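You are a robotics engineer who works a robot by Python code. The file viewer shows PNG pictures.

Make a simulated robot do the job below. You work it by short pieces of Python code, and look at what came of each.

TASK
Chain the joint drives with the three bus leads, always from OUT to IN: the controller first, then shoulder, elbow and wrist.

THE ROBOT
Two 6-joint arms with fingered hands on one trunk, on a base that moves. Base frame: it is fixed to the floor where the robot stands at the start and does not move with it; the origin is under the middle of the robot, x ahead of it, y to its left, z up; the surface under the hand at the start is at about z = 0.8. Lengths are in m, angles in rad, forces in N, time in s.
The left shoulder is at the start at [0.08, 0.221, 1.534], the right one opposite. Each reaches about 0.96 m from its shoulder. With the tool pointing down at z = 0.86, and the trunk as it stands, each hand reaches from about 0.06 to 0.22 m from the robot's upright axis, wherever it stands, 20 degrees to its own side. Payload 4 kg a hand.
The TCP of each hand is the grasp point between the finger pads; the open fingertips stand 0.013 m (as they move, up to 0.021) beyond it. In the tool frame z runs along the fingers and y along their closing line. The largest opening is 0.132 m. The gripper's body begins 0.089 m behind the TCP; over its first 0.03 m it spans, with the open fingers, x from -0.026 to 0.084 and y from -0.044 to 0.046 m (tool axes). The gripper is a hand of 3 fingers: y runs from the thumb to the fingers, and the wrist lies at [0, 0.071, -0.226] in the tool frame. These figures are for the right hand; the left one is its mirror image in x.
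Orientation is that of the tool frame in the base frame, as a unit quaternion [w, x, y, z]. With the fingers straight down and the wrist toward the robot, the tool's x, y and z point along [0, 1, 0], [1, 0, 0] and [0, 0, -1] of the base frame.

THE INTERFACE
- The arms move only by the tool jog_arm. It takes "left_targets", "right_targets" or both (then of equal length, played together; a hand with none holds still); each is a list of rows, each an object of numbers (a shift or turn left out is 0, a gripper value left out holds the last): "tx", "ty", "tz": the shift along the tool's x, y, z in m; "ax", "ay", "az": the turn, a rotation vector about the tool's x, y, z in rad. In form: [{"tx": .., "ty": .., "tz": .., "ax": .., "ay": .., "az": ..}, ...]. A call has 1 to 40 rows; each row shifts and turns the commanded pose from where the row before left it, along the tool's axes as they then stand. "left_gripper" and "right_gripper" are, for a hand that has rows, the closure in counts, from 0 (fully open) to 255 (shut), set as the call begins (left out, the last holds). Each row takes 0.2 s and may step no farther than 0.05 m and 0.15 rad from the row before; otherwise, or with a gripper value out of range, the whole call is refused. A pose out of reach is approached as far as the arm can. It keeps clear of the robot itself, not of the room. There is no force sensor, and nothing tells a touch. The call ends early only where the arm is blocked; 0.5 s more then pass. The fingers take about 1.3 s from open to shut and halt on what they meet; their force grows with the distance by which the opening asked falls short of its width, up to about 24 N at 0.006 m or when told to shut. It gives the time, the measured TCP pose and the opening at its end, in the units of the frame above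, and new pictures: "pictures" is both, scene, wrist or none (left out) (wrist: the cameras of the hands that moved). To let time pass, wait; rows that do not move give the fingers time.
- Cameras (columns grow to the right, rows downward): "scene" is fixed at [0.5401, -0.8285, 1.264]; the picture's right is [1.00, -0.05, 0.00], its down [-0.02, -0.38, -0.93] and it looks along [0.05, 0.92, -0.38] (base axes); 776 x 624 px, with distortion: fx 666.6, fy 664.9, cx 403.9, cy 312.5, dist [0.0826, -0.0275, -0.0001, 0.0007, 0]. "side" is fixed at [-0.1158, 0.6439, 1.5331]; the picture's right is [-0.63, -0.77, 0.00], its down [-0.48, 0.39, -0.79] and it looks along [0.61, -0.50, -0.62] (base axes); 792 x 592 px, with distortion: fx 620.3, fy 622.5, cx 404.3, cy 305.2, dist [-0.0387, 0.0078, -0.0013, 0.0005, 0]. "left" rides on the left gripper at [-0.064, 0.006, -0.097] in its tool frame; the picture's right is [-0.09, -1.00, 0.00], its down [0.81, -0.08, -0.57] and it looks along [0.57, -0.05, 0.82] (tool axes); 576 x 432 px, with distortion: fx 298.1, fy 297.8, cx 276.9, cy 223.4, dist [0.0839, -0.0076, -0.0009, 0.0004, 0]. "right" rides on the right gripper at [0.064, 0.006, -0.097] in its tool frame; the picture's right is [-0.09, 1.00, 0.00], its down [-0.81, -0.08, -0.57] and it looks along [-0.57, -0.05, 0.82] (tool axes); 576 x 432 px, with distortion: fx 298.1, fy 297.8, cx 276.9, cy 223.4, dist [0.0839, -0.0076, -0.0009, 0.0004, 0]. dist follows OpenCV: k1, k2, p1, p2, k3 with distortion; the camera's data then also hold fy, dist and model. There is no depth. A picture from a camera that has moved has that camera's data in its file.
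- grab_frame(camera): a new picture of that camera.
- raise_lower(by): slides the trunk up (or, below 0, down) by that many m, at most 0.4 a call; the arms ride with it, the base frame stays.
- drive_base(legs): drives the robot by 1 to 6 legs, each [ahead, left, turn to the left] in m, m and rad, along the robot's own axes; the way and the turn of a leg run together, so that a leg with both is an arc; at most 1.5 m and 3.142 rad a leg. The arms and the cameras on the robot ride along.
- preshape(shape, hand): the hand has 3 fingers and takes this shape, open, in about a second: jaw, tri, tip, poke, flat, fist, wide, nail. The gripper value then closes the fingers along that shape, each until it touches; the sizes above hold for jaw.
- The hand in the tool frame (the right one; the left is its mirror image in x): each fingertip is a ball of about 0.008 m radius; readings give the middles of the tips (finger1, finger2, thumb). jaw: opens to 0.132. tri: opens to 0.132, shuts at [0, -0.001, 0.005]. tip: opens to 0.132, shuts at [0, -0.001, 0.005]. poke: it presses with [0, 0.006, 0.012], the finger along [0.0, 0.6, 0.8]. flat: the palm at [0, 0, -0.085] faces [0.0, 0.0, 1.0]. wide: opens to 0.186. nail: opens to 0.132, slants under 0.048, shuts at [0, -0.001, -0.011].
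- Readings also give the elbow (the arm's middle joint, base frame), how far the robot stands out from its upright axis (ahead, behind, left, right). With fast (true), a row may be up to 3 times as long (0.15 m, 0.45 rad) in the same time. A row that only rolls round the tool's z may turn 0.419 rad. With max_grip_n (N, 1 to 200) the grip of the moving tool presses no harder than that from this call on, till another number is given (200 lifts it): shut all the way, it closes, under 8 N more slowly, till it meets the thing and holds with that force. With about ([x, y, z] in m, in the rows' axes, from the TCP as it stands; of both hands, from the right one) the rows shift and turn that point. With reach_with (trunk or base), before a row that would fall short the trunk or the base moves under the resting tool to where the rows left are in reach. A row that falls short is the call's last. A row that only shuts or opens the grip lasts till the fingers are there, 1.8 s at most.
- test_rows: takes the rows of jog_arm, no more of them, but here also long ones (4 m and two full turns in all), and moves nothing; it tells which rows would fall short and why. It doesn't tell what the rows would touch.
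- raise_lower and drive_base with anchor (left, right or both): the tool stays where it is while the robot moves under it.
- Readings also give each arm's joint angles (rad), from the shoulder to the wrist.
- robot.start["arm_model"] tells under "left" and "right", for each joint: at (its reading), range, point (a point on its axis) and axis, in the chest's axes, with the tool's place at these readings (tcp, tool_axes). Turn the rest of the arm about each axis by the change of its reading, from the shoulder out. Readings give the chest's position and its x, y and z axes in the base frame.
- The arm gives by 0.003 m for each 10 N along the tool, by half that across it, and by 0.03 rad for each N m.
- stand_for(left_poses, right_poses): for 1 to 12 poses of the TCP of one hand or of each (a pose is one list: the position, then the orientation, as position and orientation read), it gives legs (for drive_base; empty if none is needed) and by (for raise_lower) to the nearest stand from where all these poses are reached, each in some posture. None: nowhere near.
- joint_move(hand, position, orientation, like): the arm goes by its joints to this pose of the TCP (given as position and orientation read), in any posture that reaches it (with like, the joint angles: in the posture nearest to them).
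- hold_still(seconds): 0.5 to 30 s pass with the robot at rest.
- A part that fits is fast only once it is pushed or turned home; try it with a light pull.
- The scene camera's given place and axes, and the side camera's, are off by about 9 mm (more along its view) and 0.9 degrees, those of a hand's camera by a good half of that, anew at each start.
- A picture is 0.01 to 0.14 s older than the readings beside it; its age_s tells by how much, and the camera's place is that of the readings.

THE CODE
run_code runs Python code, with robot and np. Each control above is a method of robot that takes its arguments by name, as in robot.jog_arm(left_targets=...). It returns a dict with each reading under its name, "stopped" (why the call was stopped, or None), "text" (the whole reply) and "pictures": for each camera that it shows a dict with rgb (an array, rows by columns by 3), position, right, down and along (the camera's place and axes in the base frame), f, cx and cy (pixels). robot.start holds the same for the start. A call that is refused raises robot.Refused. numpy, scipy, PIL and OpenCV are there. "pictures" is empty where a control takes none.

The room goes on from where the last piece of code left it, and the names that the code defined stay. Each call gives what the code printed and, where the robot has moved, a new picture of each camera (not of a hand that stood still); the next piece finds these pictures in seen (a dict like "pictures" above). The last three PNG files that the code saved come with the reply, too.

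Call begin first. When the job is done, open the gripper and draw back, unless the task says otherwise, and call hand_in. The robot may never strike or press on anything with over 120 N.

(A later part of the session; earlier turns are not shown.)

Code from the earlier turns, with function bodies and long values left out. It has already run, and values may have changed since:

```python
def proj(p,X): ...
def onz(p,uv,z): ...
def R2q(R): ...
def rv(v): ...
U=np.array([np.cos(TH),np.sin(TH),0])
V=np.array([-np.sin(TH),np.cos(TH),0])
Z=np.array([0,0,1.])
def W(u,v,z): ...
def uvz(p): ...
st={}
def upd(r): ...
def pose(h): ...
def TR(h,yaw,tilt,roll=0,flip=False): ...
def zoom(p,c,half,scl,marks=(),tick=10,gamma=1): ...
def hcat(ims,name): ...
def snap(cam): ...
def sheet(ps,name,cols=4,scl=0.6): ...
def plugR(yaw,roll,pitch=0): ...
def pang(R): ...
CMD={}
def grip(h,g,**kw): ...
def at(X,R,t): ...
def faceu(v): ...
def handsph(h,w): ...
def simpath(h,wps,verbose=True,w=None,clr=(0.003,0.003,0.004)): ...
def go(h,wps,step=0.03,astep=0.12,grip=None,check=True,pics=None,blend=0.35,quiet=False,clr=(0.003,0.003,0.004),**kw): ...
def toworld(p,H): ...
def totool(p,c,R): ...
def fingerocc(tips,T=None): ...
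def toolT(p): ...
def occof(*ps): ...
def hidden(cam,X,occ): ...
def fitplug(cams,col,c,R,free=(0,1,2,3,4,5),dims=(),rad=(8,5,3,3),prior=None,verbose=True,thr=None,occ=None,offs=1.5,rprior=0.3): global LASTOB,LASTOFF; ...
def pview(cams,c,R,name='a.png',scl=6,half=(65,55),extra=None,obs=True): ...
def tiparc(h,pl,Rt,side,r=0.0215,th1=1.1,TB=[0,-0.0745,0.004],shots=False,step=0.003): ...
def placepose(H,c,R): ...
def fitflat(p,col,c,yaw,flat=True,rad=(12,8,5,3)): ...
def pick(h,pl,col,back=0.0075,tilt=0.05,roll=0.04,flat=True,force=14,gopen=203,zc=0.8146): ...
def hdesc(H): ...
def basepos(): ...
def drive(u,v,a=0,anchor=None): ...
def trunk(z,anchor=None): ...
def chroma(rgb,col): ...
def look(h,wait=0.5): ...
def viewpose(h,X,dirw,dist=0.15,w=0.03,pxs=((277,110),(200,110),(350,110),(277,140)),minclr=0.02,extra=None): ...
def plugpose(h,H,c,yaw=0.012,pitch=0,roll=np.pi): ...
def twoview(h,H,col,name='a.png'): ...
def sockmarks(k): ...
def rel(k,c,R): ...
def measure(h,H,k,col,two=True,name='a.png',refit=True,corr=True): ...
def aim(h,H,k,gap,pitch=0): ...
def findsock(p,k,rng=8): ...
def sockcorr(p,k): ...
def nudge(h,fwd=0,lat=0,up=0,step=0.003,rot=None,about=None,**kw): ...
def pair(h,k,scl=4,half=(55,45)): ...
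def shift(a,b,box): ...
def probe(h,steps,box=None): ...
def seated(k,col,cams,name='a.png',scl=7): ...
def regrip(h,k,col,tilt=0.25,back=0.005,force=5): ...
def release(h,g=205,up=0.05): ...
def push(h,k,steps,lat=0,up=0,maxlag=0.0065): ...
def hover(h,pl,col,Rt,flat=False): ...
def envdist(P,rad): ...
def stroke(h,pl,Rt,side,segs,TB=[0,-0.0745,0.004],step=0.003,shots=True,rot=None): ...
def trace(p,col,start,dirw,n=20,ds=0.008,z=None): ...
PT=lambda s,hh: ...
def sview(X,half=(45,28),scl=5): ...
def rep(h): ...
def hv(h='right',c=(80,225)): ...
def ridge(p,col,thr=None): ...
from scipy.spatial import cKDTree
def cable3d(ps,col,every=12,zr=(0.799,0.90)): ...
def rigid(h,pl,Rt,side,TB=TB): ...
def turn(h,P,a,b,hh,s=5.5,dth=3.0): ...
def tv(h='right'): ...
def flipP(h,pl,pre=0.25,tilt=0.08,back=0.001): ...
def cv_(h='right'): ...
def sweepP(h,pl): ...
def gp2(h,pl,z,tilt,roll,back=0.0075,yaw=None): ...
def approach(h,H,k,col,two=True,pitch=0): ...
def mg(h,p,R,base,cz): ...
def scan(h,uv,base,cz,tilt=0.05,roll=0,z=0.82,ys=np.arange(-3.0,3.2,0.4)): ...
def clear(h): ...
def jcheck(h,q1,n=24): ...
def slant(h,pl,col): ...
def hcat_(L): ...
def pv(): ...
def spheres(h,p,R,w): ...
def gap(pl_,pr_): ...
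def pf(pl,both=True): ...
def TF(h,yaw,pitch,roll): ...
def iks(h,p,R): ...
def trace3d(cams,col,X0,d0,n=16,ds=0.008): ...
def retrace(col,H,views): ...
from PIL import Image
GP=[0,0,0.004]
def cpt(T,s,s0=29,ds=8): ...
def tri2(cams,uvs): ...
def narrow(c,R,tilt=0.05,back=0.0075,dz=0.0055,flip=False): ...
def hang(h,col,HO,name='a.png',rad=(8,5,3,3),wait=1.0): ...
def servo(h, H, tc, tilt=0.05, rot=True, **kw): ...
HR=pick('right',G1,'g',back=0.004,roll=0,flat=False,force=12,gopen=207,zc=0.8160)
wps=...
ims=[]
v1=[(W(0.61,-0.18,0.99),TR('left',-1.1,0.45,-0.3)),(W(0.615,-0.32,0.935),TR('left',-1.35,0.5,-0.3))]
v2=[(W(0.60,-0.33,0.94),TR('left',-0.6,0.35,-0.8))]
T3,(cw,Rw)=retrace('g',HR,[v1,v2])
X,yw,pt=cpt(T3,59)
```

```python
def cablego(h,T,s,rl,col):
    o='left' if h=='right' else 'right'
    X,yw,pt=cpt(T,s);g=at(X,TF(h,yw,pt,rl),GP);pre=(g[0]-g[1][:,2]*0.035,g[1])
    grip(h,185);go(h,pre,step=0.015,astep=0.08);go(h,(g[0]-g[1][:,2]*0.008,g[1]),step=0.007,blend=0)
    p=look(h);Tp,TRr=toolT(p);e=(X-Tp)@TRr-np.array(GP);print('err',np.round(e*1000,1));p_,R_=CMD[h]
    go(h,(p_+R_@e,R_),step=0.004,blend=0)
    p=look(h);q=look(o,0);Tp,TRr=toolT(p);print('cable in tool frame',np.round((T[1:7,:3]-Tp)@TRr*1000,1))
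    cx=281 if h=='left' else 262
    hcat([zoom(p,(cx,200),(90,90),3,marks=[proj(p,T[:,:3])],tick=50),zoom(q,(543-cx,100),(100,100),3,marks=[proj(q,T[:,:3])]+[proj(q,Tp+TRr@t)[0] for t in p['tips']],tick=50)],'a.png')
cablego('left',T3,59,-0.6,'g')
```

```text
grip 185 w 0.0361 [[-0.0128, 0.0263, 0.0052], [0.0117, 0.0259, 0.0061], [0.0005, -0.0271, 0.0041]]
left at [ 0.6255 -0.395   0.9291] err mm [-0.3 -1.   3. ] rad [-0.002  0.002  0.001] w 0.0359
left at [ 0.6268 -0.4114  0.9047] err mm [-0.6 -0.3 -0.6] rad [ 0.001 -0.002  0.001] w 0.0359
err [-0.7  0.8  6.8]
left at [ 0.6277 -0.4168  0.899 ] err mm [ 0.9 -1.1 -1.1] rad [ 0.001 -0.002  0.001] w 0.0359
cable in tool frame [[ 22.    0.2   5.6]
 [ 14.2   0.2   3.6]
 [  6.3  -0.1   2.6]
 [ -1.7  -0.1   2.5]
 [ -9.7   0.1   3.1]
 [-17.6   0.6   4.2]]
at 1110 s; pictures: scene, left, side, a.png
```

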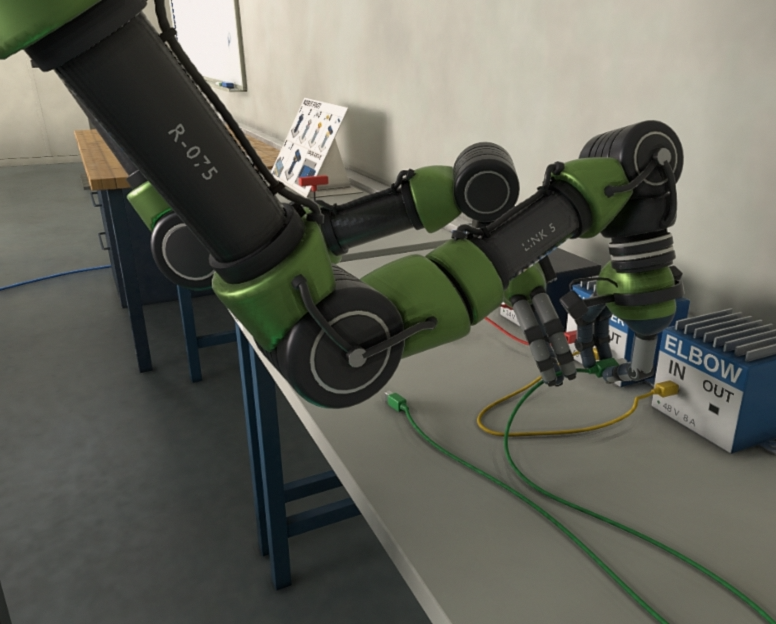

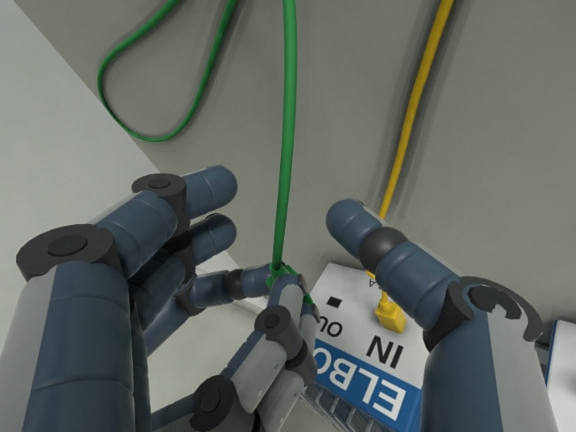

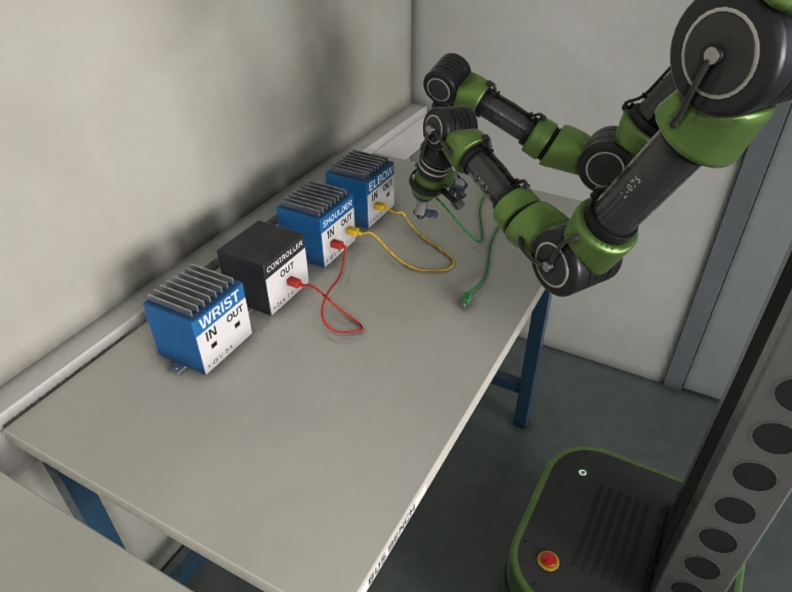

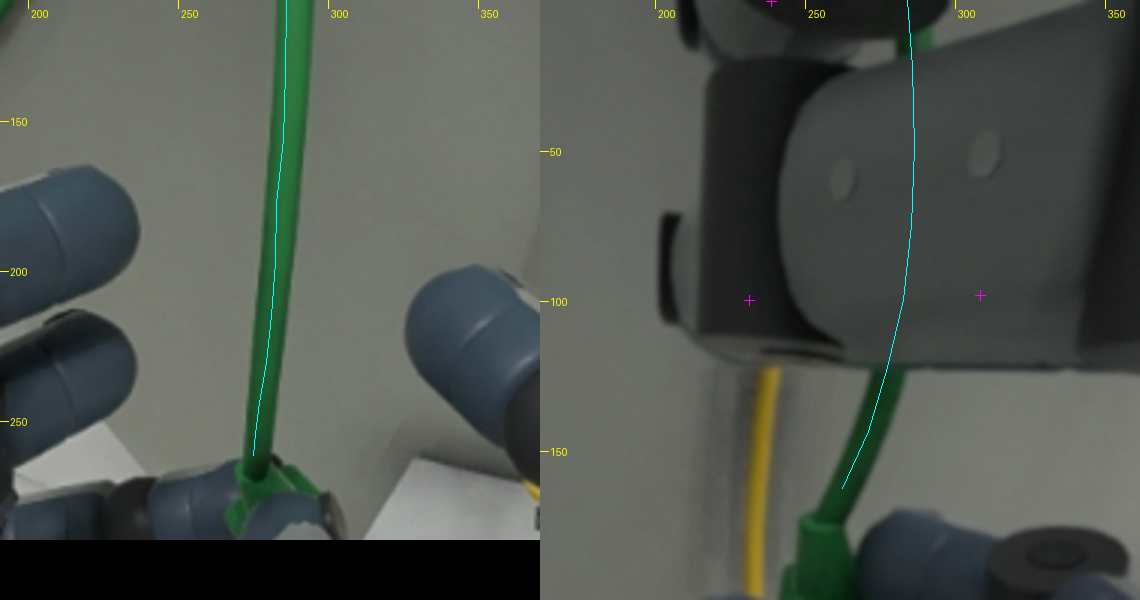

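```python
p_,R_=CMD['left'];go('left',(p_+R_@np.array([0,0,-0.0018]),R_),step=0.002,blend=0)
grip('left',225,max_grip_n=5);ims=[zoom(snap('left'),(281,200),(90,90),2,tick=50)]
grip('left',255,max_grip_n=5);upd(robot.hold_still(seconds=1));print(st['left_fingertips']);ims.append(zoom(snap('left'),(281,200),(90,90),2,tick=50))
ims.append(zoom(snap('right'),(280,130),(90,90),2,tick=50))
hcat(ims,'a.png')
```

```text
left at [ 0.6264 -0.4156  0.901 ] err mm [-0.2 -1.  -0.5] rad [ 0.001 -0.002  0.003] w 0.0359
grip 225 w 0.0151 [[-0.0112, 0.015, 0.0056], [0.0117, 0.0171, 0.0052], [0.0, -0.0159, 0.0033]]
grip 255 w 0.0 [[-0.0122, 0.005, 0.007], [0.0117, 0.0062, 0.0063], [-0.0002, -0.0109, 0.0054]]
[[-0.0122, 0.005, 0.007], [0.0115, 0.0076, 0.0062], [0.0003, -0.009, 0.0051]]
at 1114 s; pictures: scene, left, side, a.png
```

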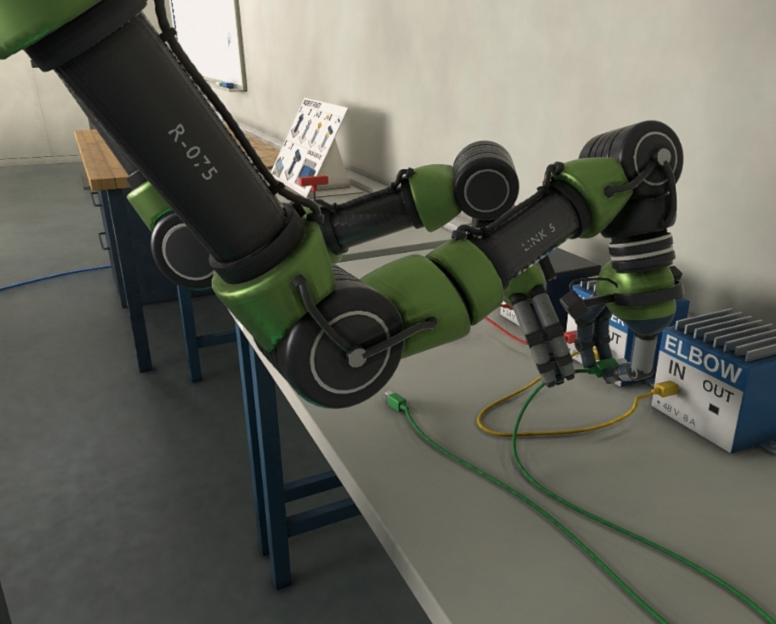

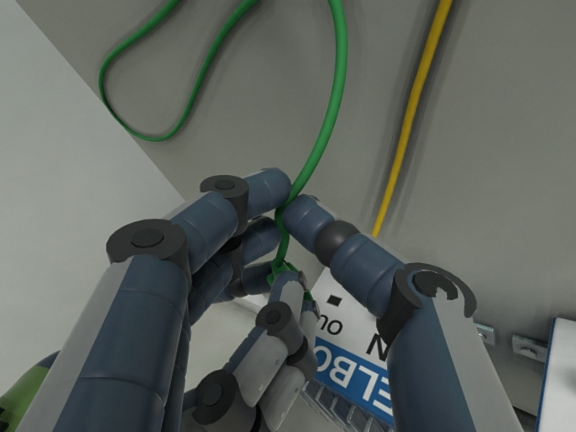

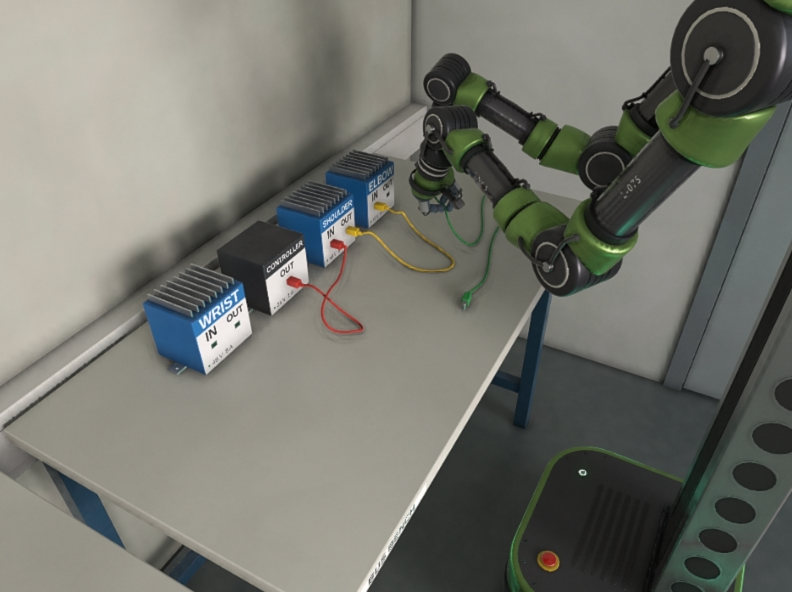

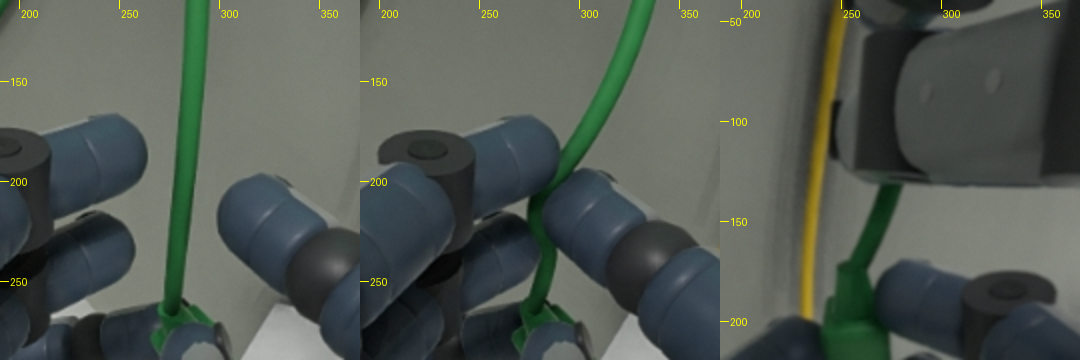

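```python
grip('right',228);grip('right',210);grip('right',185);upd(robot.hold_still(seconds=0.7))
im0=Image.fromarray(snap('right')['rgb'])
g1_=(W(0.685,-0.48,0.925),TR('right',0,0.0,0.6));g2_=(W(0.66,-0.50,0.905),TF('right',-0.25,-0.3,1.3))
print(simpath('right',[g1_,g2_]))
go('right',[g1_,g2_],step=0.015,astep=0.08)
p_,R_=CMD['left'];go('left',(p_+Z*0.03+V*0.01,R_),step=0.01)
upd(robot.hold_still(seconds=2));pR=look('right');pL=look('left',0)
hcat([im0,Image.fromarray(pL['rgb']),Image.fromarray(pR['rgb'])],'a.png')
```

```text
grip 228 w 0.0143 [[0.012, 0.0151, 0.0052], [-0.0119, 0.0136, 0.0046], [0.0003, -0.0153, 0.0044]]
grip 210 w 0.0231 [[0.0119, 0.0192, 0.0061], [-0.0125, 0.0184, 0.005], [-0.0005, -0.0198, 0.0048]]
grip 185 w 0.0372 [[0.0118, 0.0255, 0.0047], [-0.0116, 0.0264, 0.0048], [-0.0002, -0.0268, 0.004]]
  q [ 0.08  0.51  1.44 -0.11 -1.93 -1.68] margin 0.07 err 0.0000 clear table/box/arm mm [88. 97. 18.] [0, 4, 8]
  q [ 0.36  0.46  1.15  0.6  -1.91 -1.47] margin 0.06 err 0.0000 clear table/box/arm mm [60. 98. 35.] [2, 4, 8]
True
right at [ 0.6595 -0.5001  0.9046] err mm [-0.5 -0.1 -0.4] rad [0.005 0.001 0.   ] w 0.037
left at [ 0.6271 -0.405   0.9293] err mm [ 0.4 -0.4 -2.2] rad [ 0.002 -0.003 -0.001] w 0.0
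at 1125 s; pictures: scene, right, left, side, a.png
```

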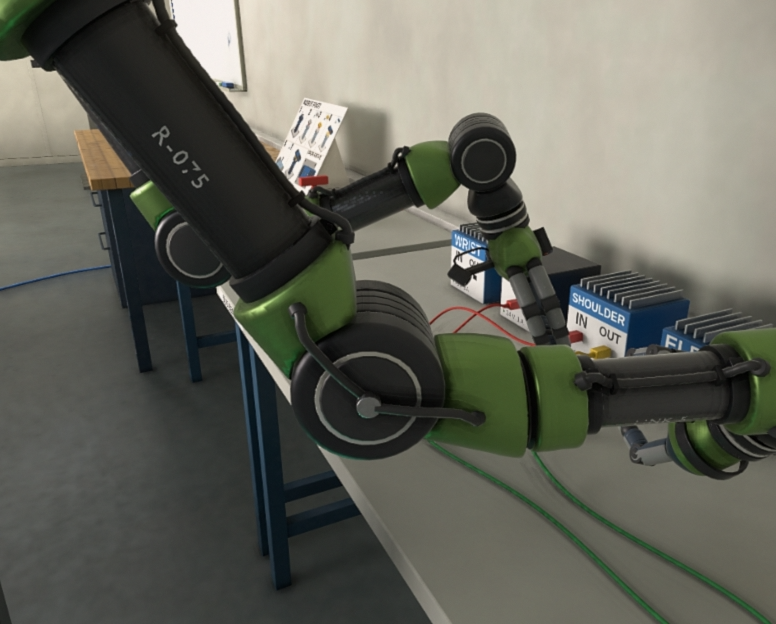

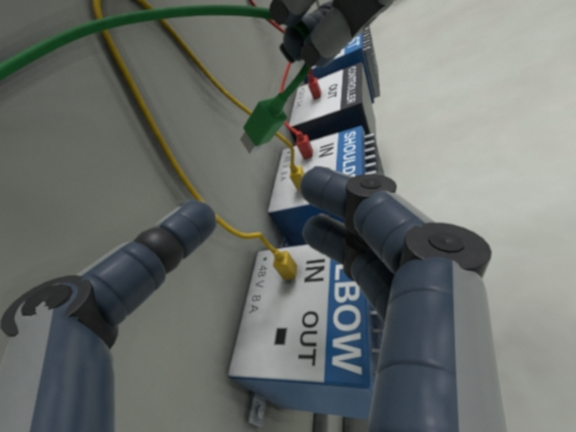

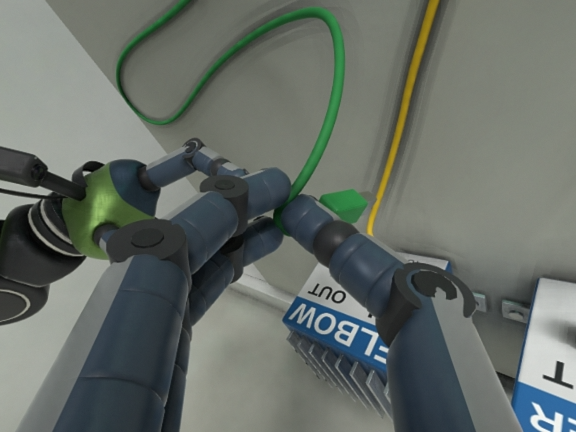

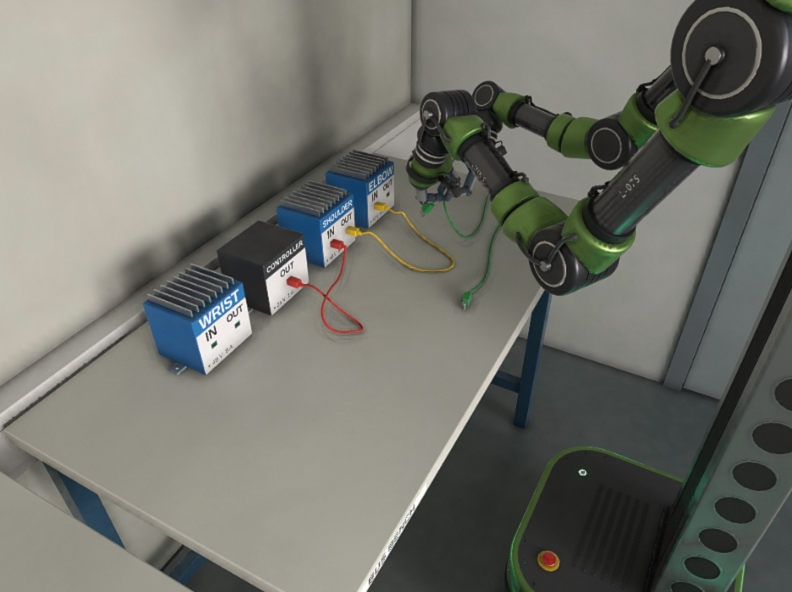

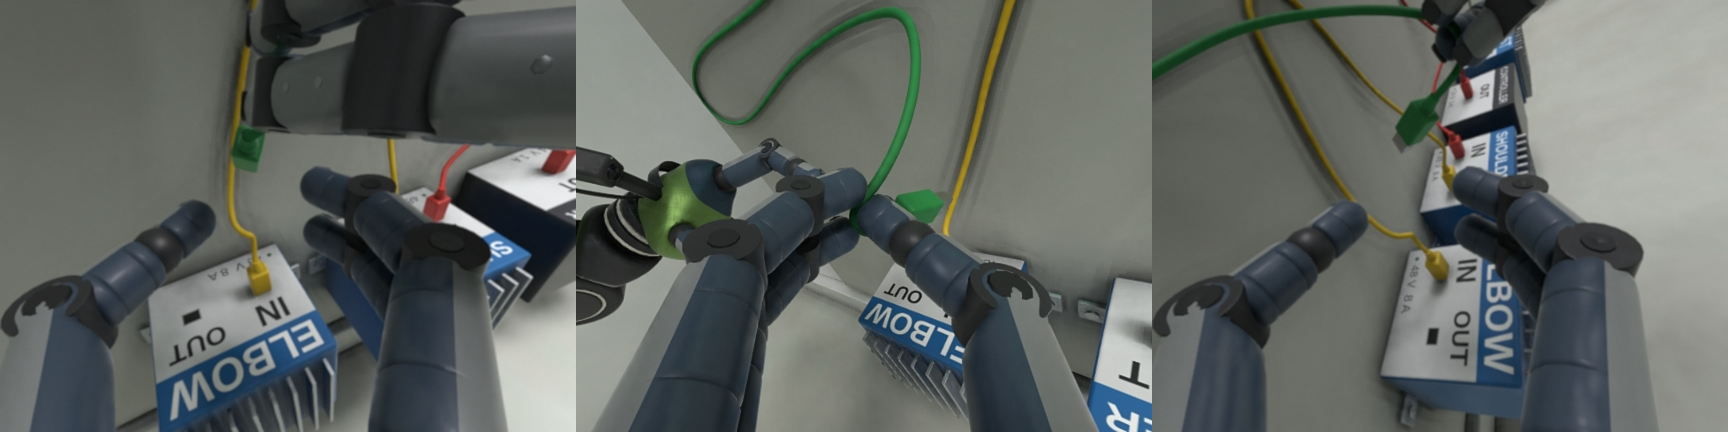

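```python
c0=tri2([pL,pR],[(340,206),(265,121)]);print(uvz(c0),proj(pL,c0),proj(pR,c0))
res=[]
for rl in (np.pi/2-0.6,np.pi/2,np.pi/2+0.6,np.pi):
    c_,R_=fitplug([pL,pR],'g',c0,plugR(0.1,rl,-1.0),occ=occof(pL,pR),rad=(8,8,5,3,3));res.append((c_,R_))
pview([pL,pR],*res[1],'a.png',half=(45,45),scl=8,obs=False)
```

```text
[ 0.6605 -0.4121  0.8878] [[339.8316 207.4314]] [[263.8377 120.5256]]
fit n [31, 56] med 0.47 c [ 0.6612 -0.4122  0.8875] yaw,roll,pitch [ 0.213  0.931 -0.985] {} sig [0.0006 0.0006 0.0006 0.0225 0.0126 0.0271] off [0.5 0.1 0.5 0.6]
fit n [31, 57] med 0.42 c [ 0.6611 -0.4125  0.8871] yaw,roll,pitch [ 0.239  1.411 -0.995] {} sig [0.0006 0.0006 0.0007 0.0286 0.0147 0.029 ] off [ 0.1 -1.   0.7  0.4]
fit n [29, 55] med 0.2 c [ 0.6611 -0.4126  0.888 ] yaw,roll,pitch [ 0.265  2.41  -0.981] {} sig [0.0006 0.0006 0.0005 0.0159 0.0102 0.0214] off [ 0.4  0.2 -0.3  0.7]
fit n [31, 53] med 0.35 c [ 0.6609 -0.4124  0.888 ] yaw,roll,pitch [ 0.263  2.542 -0.978] {} sig [0.0009 0.0005 0.0007 0.0255 0.0137 0.0273] off [ 0.1 -0.1 -0.4  1.3]
at 1125 s; pictures: a.png
```

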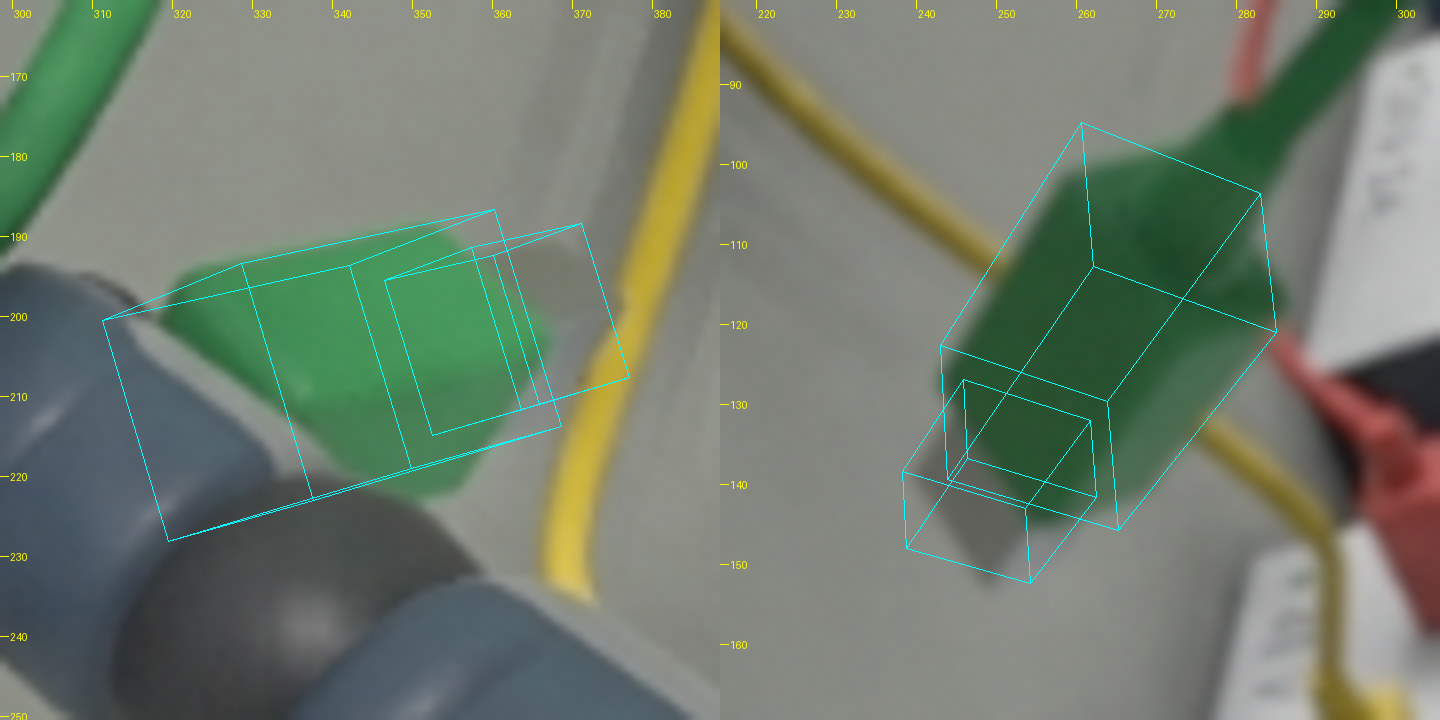

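```python
cw,Rw=res[2];HL_=totool(pL,cw,Rw);print(uvz(CMD['left'][0]),yw,pt)
for psi in (-0.3,-0.5,-0.7):
  for dr in (-0.2,-0.4):
    gl2=(W(0.62,-0.36,0.975),TF('left',yw+psi,pt,-0.6+dr))
    c2=gl2[0]+rv(Z*psi)@(cw-CMD['left'][0]);R2=plugR(0.265+psi,2.41+dr,-0.98);r2=narrow(c2,R2)
    A,ra,ma=spheres('right',*r2,0.035);d,db=envdist(A,ra)
    print(psi,dr,'Rz',np.round(uvz(r2[1][:,2]),2),gap(gl2,r2),'Rclear',round(d.min()*1000),round(db.min()*1000),iks('left',*gl2),iks('right',*r2))
```

```text
[ 0.6268 -0.4047  0.9307] -0.38840835274976426 0.36492608208112143
-0.3 -0.2 Rz [0.55 0.78 0.29] (28, 0, 0, np.float64(0.28), np.float64(0.25), 131, 124) Rclear 50 122 [[-0.31, 0.46, 1.58, 0.23, -1.72, -1.9]] [[0.22, 0.19, 1.17, 1.46, -1.76, -0.78]]
-0.3 -0.4 Rz [0.41 0.89 0.2 ] (22, 0, 0, np.float64(0.29), np.float64(0.09), 120, 120) Rclear 76 117 [[-0.25, 0.5, 1.43, 0.43, -1.71, -1.96]] [[0.23, 0.3, 1.11, 1.32, -1.91, -0.79]]
-0.5 -0.2 Rz [0.69 0.66 0.29] (28, 0, 0, np.float64(0.28), np.float64(0.45), 131, 115) Rclear 50 133 [[-0.31, 0.53, 1.46, 0.29, -1.73, -2.09]] [[0.2, 0.05, 1.35, 1.51, -1.55, -0.73]]
-0.5 -0.4 Rz [0.58 0.79 0.2 ] (22, 0, 0, np.float64(0.27), np.float64(0.27), 120, 112) Rclear 76 128 [[-0.26, 0.59, 1.27, 0.47, -1.74, -2.15]] [[0.23, 0.14, 1.32, 1.37, -1.74, -0.69]]
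-0.7 -0.2 Rz [0.81 0.51 0.29] (28, 0, 0, np.float64(0.27), np.float64(0.7), 131, 109) Rclear 50 142 [[-0.31, 0.6, 1.34, 0.33, -1.73, -2.28]] [[0.16, -0.08, 1.49, 1.54, -1.31, -0.7]]
-0.7 -0.4 Rz [0.73 0.66 0.2 ] (22, 0, 0, np.float64(0.26), np.float64(0.48), 120, 106) Rclear 76 139 [[-0.28, 0.69, 1.1, 0.48, -1.75, -2.35]] [[0.22, -0.0, 1.49, 1.4, -1.53, -0.62]]
at 1125 s; pictures: none, as the robot has not moved
```

```python
psi,dr=-0.6,-0.25
gl2=(W(0.625,-0.355,0.975),TF('left',yw+psi,pt,-0.6+dr))
go('left',gl2,step=0.008,astep=0.04)
go('right',(W(0.65,-0.45,0.925),TF('right',-0.4,-0.4,1.5)),step=0.012,astep=0.06)
upd(robot.hold_still(seconds=2));pR=look('right');pL=look('left',0)
hcat([Image.fromarray(pL['rgb']),Image.fromarray(pR['rgb'])],'b.png')
cw,Rw=toworld(pL,HL_);print(uvz(cw),pang(Rw),proj(pR,cw))
```

```text
left at [ 0.6254 -0.3545  0.9744] err mm [ 0.4  0.5 -0.6] rad [ 0.003 -0.001  0.002] w 0.0
right at [ 0.6489 -0.4488  0.925 ] err mm [-1.1  1.2  0. ] rad [-0.003  0.003  0.001] w 0.037
[ 0.6386 -0.3859  0.9304] [-0.7764  1.9994 -1.0817] [[246.6143 103.1505]]
at 1134 s; pictures: scene, right, left, side, b.png
```

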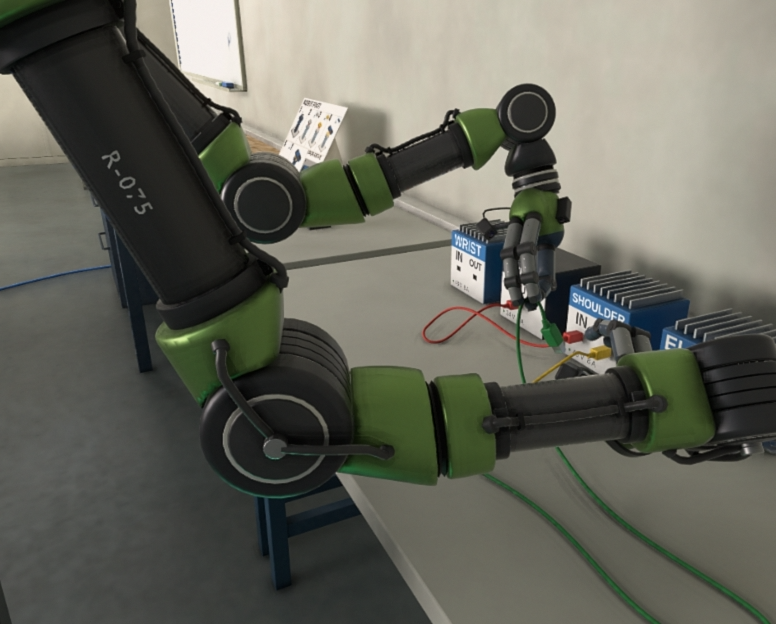

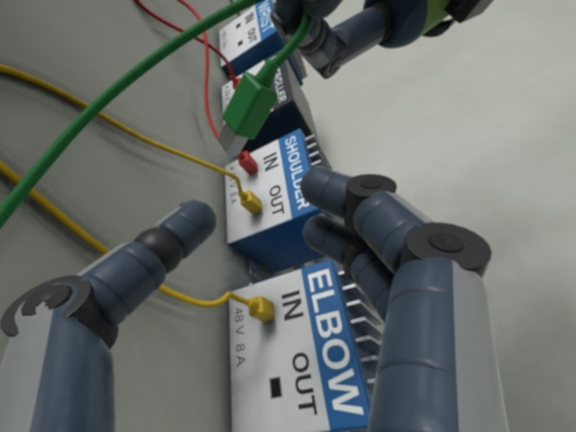

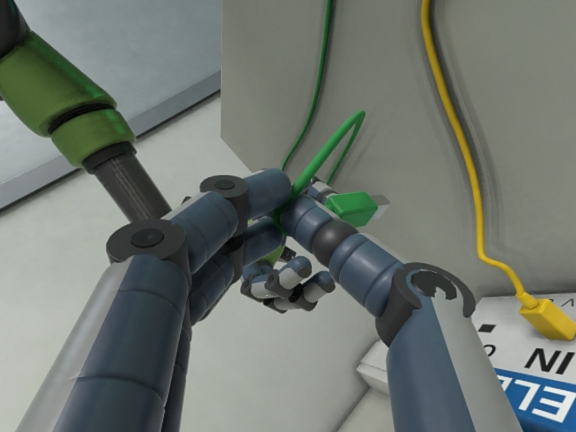

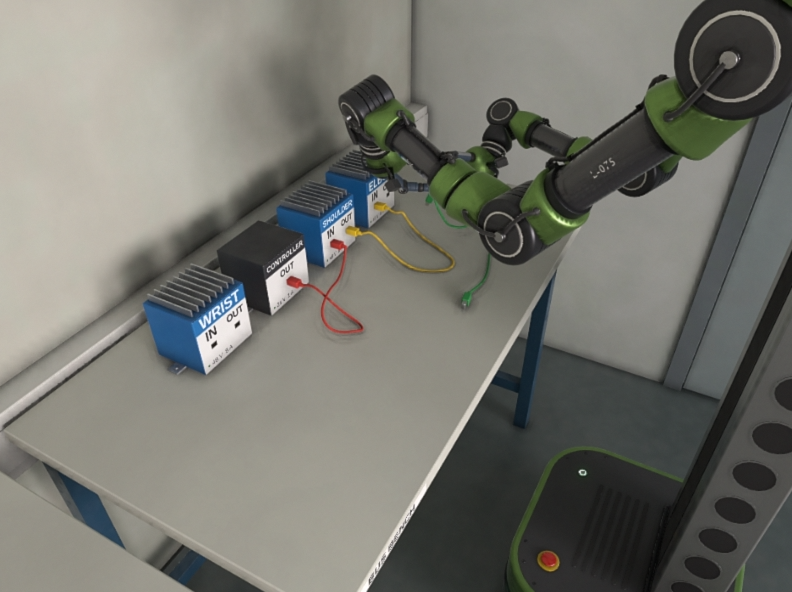

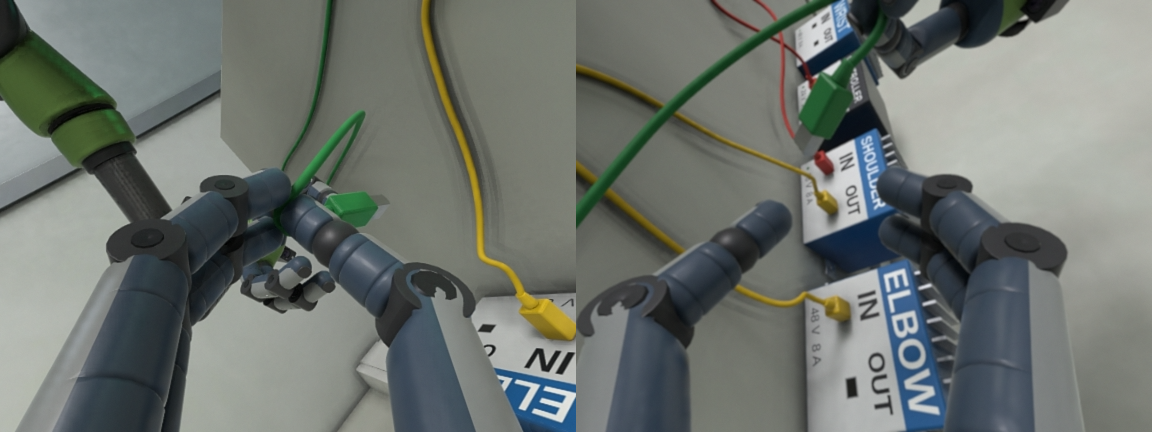

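```python
c0=tri2([pL,pR],[(349,207),(250,104)])
cw,Rw=fitplug([pL,pR],'g',c0,plugR(-0.5,2.1,-1.05),occ=occof(pL,pR),rad=(8,8,5,3,3));pview([pL,pR],cw,Rw,'a.png',half=(45,45),scl=8);HL_=totool(pL,cw,Rw)
Tp,TRr=toolT(pL)
TC=trace3d([pL,pR],'g',Tp+TRr@np.array([-0.014,-0.003,0.005]),TRr@np.array([-1,-0.4,0.1]),n=26)
print(np.round(np.c_[uvz(TC[:,:3]),TC[:,3]],3)[::2])
r2=narrow(cw,Rw);print(iks('right',*r2),uvz(r2[1][:,2]))
print('cable in right tool',np.round((TC[::2,:3]-r2[0])@r2[1]*1000))
A,ra,ma=spheres('right',*r2,0.035);D=np.linalg.norm(A[:,None]-TC[None,:,:3],axis=2)-ra[:,None];print(D.min(),np.unravel_index(D.argmin(),D.shape));print(np.round(handsph('right',0.035),3))
```

```text
fit n [33, 83] med 0.22 c [ 0.6422 -0.3834  0.9294] yaw,roll,pitch [-0.464  2.34  -1.052] {} sig [0.0004 0.0007 0.0005 0.0227 0.0044 0.025 ] off [ 0.9 -0.4  0.6  0.4]
[[ 0.62  -0.341  0.957 25.546]
 [ 0.622 -0.333  0.946  4.614]
 [ 0.625 -0.32   0.937 25.461]
 [ 0.629 -0.308  0.928 25.006]
 [ 0.632 -0.295  0.918 25.023]
 [ 0.636 -0.282  0.91  25.046]
 [ 0.64  -0.269  0.901 25.014]
 [ 0.643 -0.257  0.892 25.052]
 [ 0.647 -0.245  0.882 25.037]
 [ 0.65  -0.231  0.877 17.165]
 [ 0.656 -0.216  0.872 25.027]
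 [ 0.661 -0.202  0.867 25.032]
 [ 0.665 -0.187  0.862 25.033]]
[[0.06, -0.14, 1.52, 1.67, -1.1, -0.7]] [0.8827 0.3607 0.3012]
cable in right tool [[  36.  -34.    9.]
 [  27.  -45.   11.]
 [  22.  -59.   16.]
 [  14.  -72.   21.]
 [   8.  -86.   26.]
 [   2. -100.   31.]
 [  -4. -113.   37.]
 [ -11. -127.   41.]
 [ -18. -141.   46.]
 [ -21. -155.   52.]
 [ -24. -168.   61.]
 [ -26. -181.   69.]
 [ -29. -195.   77.]]
0.02271997775890646 (np.int64(0), np.int64(1))
[[ 0.    -0.026  0.004  0.01 ]
 [ 0.    -0.036 -0.015  0.01 ]
 [ 0.    -0.046 -0.042  0.012]
 [ 0.    -0.037 -0.068  0.011]
 [-0.012  0.026  0.005  0.01 ]
 [-0.012  0.041 -0.01   0.011]
 [-0.012  0.053 -0.042  0.014]
 [-0.012  0.045 -0.068  0.012]
 [ 0.012  0.026  0.005  0.01 ]
 [ 0.012  0.041 -0.01   0.011]
 [ 0.012  0.053 -0.042  0.014]
 [ 0.012  0.045 -0.068  0.012]
 [ 0.    -0.018 -0.113  0.027]
 [ 0.     0.02  -0.113  0.027]
 [ 0.071  0.006 -0.103  0.016]
 [ 0.05   0.006 -0.125  0.01 ]
 [ 0.     0.015 -0.155  0.038]
 [ 0.     0.071 -0.226  0.052]]
at 1134 s; pictures: a.png
```

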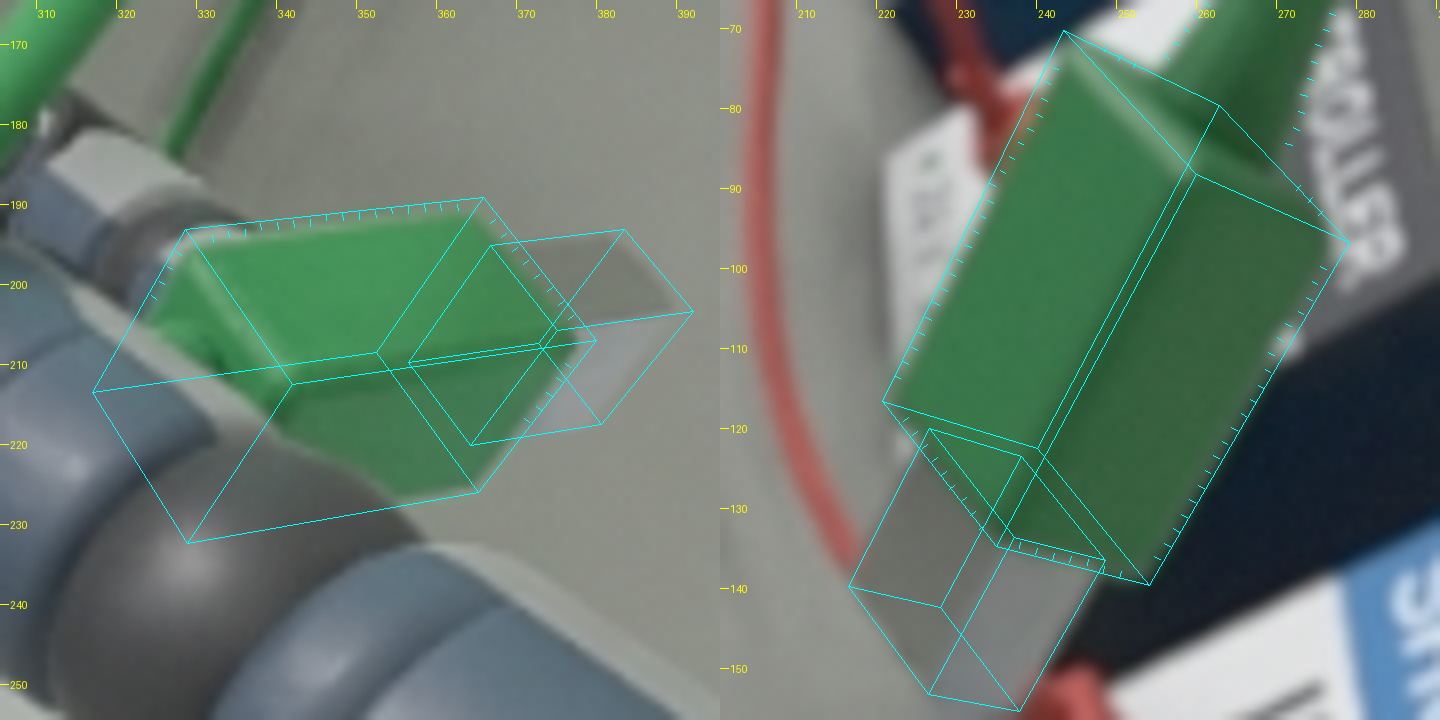

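```python
def cable2(pa,pb,col,uvs,dr=(0.04,0.30)):
    t=cKDTree(ridge(pb,col));ra_=ridge(pa,col);ta=cKDTree(ra_);out=[]
    for uv in uvs:
        uv=ra_[ta.query(uv)[1]];o=np.array(pa['position']);d=onz(pa,uv,0.5)-o;d/=np.linalg.norm(d)
        if d@np.array(pa['along'])<0:d=-d
        X=o+np.outer(np.arange(dr[0],dr[1],0.0005),d);e=t.query(proj(pb,X))[0];j=e.argmin();out.append(np.r_[X[j],e[j]])
    return np.array(out)
TC=cable2(pR,pL,'g',[(250,2),(220,15),(190,33),(160,52),(130,78),(100,105),(70,137),(40,170),(10,210)],dr=(0.04,0.16))
print(np.round(np.c_[uvz(TC[:,:3]),TC[:,3]],3));print('cable in right tool',np.round((TC[:,:3]-r2[0])@r2[1]*1000))
zoom(pL,(320,150),(100,100),4,marks=[proj(pL,x)[0] for x in TC[:,:3]]).save('a.png')
```

```text
[[ 0.61  -0.37   0.952 15.37 ]
 [ 0.605 -0.377  0.939  7.738]
 [ 0.599 -0.393  0.93   3.153]
 [ 0.595 -0.407  0.922  1.089]
 [ 0.591 -0.421  0.914  0.426]
 [ 0.588 -0.433  0.908  0.737]
 [ 0.599 -0.409  0.868  0.135]
 [ 0.597 -0.427  0.862  0.151]
 [ 0.595 -0.444  0.858  0.098]]
cable in right tool [[ 29. -12. -11.]
 [ 18. -11. -22.]
 [  8.  -1. -35.]
 [ -1.   7. -47.]
 [ -9.  15. -57.]
 [-17.  23. -66.]
 [-51.  -9. -60.]
 [-60.   4. -70.]
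 [-67.  18. -79.]]
at 1134 s; pictures: a.png
```

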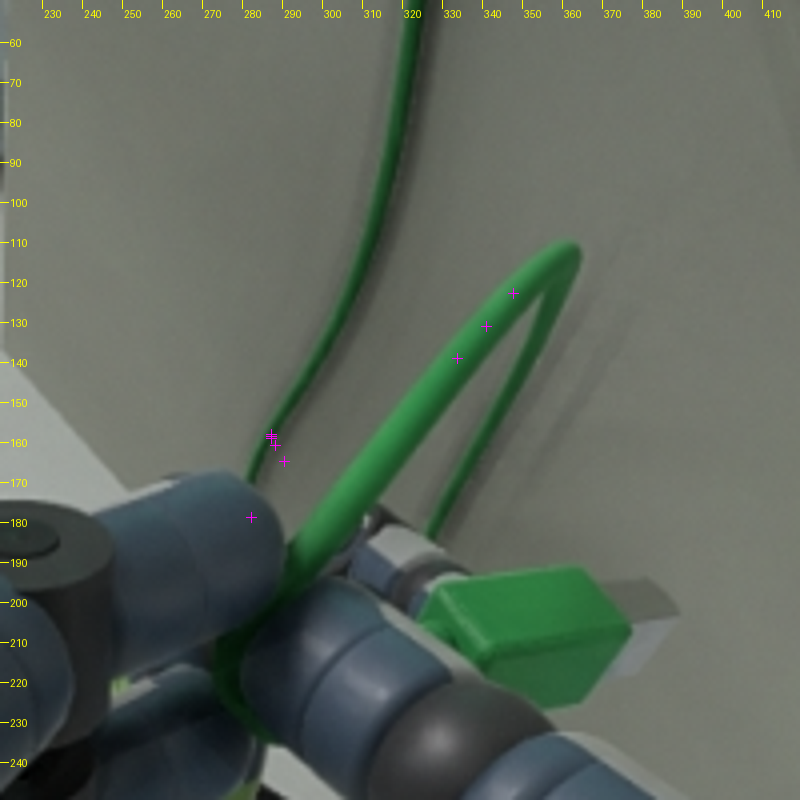

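```python
def match(pa,uvs,pb,poly,dr=(0.05,0.35)):
    poly=np.array(poly,float);pts=np.vstack([np.linspace(poly[i],poly[i+1],60) for i in range(len(poly)-1)]);t=cKDTree(pts);out=[]
    for uv in uvs:
        o=np.array(pa['position']);d=onz(pa,uv,0.5)-o;d/=np.linalg.norm(d)
        if d@np.array(pa['along'])<0:d=-d
        X=o+np.outer(np.arange(dr[0],dr[1],0.0005),d);e=t.query(proj(pb,X))[0];j=e.argmin();out.append(np.r_[X[j],e[j]])
    return np.array(out)
uvs=[(250,2),(220,15),(190,33),(160,52),(130,78),(100,105),(70,137),(40,170),(10,210)]
ra_=ridge(pR,'g');ta=cKDTree(ra_);uvs=[ra_[ta.query(u_)[1]] for u_ in uvs]
TC=match(pR,uvs,pL,[(291,195),(305,174),(320,154),(340,131),(355,116),(361,113)])
print(np.round(np.c_[uvz(TC[:,:3]),TC[:,3]],3));print('cable in right tool',np.round((TC[:,:3]-r2[0])@r2[1]*1000))
```

```text
[[ 0.617 -0.349  0.949  0.059]
 [ 0.614 -0.351  0.933  0.221]
 [ 0.611 -0.357  0.918  0.118]
 [ 0.609 -0.362  0.902  0.068]
 [ 0.605 -0.377  0.889  0.941]
 [ 0.602 -0.391  0.877  0.348]
 [ 0.599 -0.409  0.867  0.155]
 [ 0.597 -0.428  0.863  0.113]
 [ 0.595 -0.445  0.859  0.103]]
cable in right tool [[ 28. -30.   2.]
 [ 15. -35.  -6.]
 [  1. -36. -15.]
 [-13. -37. -24.]
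 [-27. -29. -37.]
 [-40. -22. -48.]
 [-51. -10. -60.]
 [-59.   5. -70.]
 [-66.  19. -79.]]
at 1134 s; pictures: none, as the robot has not moved
```

```python
off=U*0.02-V*0.05+Z*0.005
p_,R_=CMD['right'];print(simpath('right',[(p_+off-U*0.01,R_)]));go('right',(p_+off-U*0.01,R_),step=0.012)
p_,R_=CMD['left'];print(simpath('left',[(p_+off,R_)]));go('left',(p_+off,R_),step=0.008)
upd(robot.hold_still(seconds=1.5));pR=look('right');pL=look('left',0)
cw,Rw=toworld(pL,HL_);cw,Rw=fitplug([pL,pR],'g',cw,Rw,occ=occof(pL,pR),rad=(8,5,3,3));HL_=totool(pL,cw,Rw)
hcat([zoom(pL,(288,216),(288,216),1,tick=50),zoom(pR,(288,216),(288,216),1,tick=50)],'a.png')
```

```text
q [ 0.42  0.36  1.26  0.85 -1.89 -1.25] margin 0.12 err 0.0003 clear table/box/arm mm [ 74. 114.  77.] [2, 4, 8]
True
right at [ 0.6596 -0.5003  0.9293] err mm [-0.1 -0.8 -0.7] rad [-0.001  0.002  0.003] w 0.037
  q [-0.35  0.7   1.17  0.34 -1.65 -2.17] margin 0.29 err 0.0000 clear table/box/arm mm [154. 108.  64.] [1, 2, 8]
True
left at [ 0.6458 -0.4045  0.9791] err mm [ 0.6  0.3 -0.7] rad [ 0.001 -0.001 -0.001] w 0.0
fit n [36, 79] med 0.24 c [ 0.6615 -0.4315  0.9338] yaw,roll,pitch [-0.42   2.384 -1.102] {} sig [0.0003 0.0006 0.0004 0.0217 0.0047 0.0248] off [-0.5  0.  -0.3  0.1]
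at 1139 s; pictures: scene, right, left, side, a.png
```

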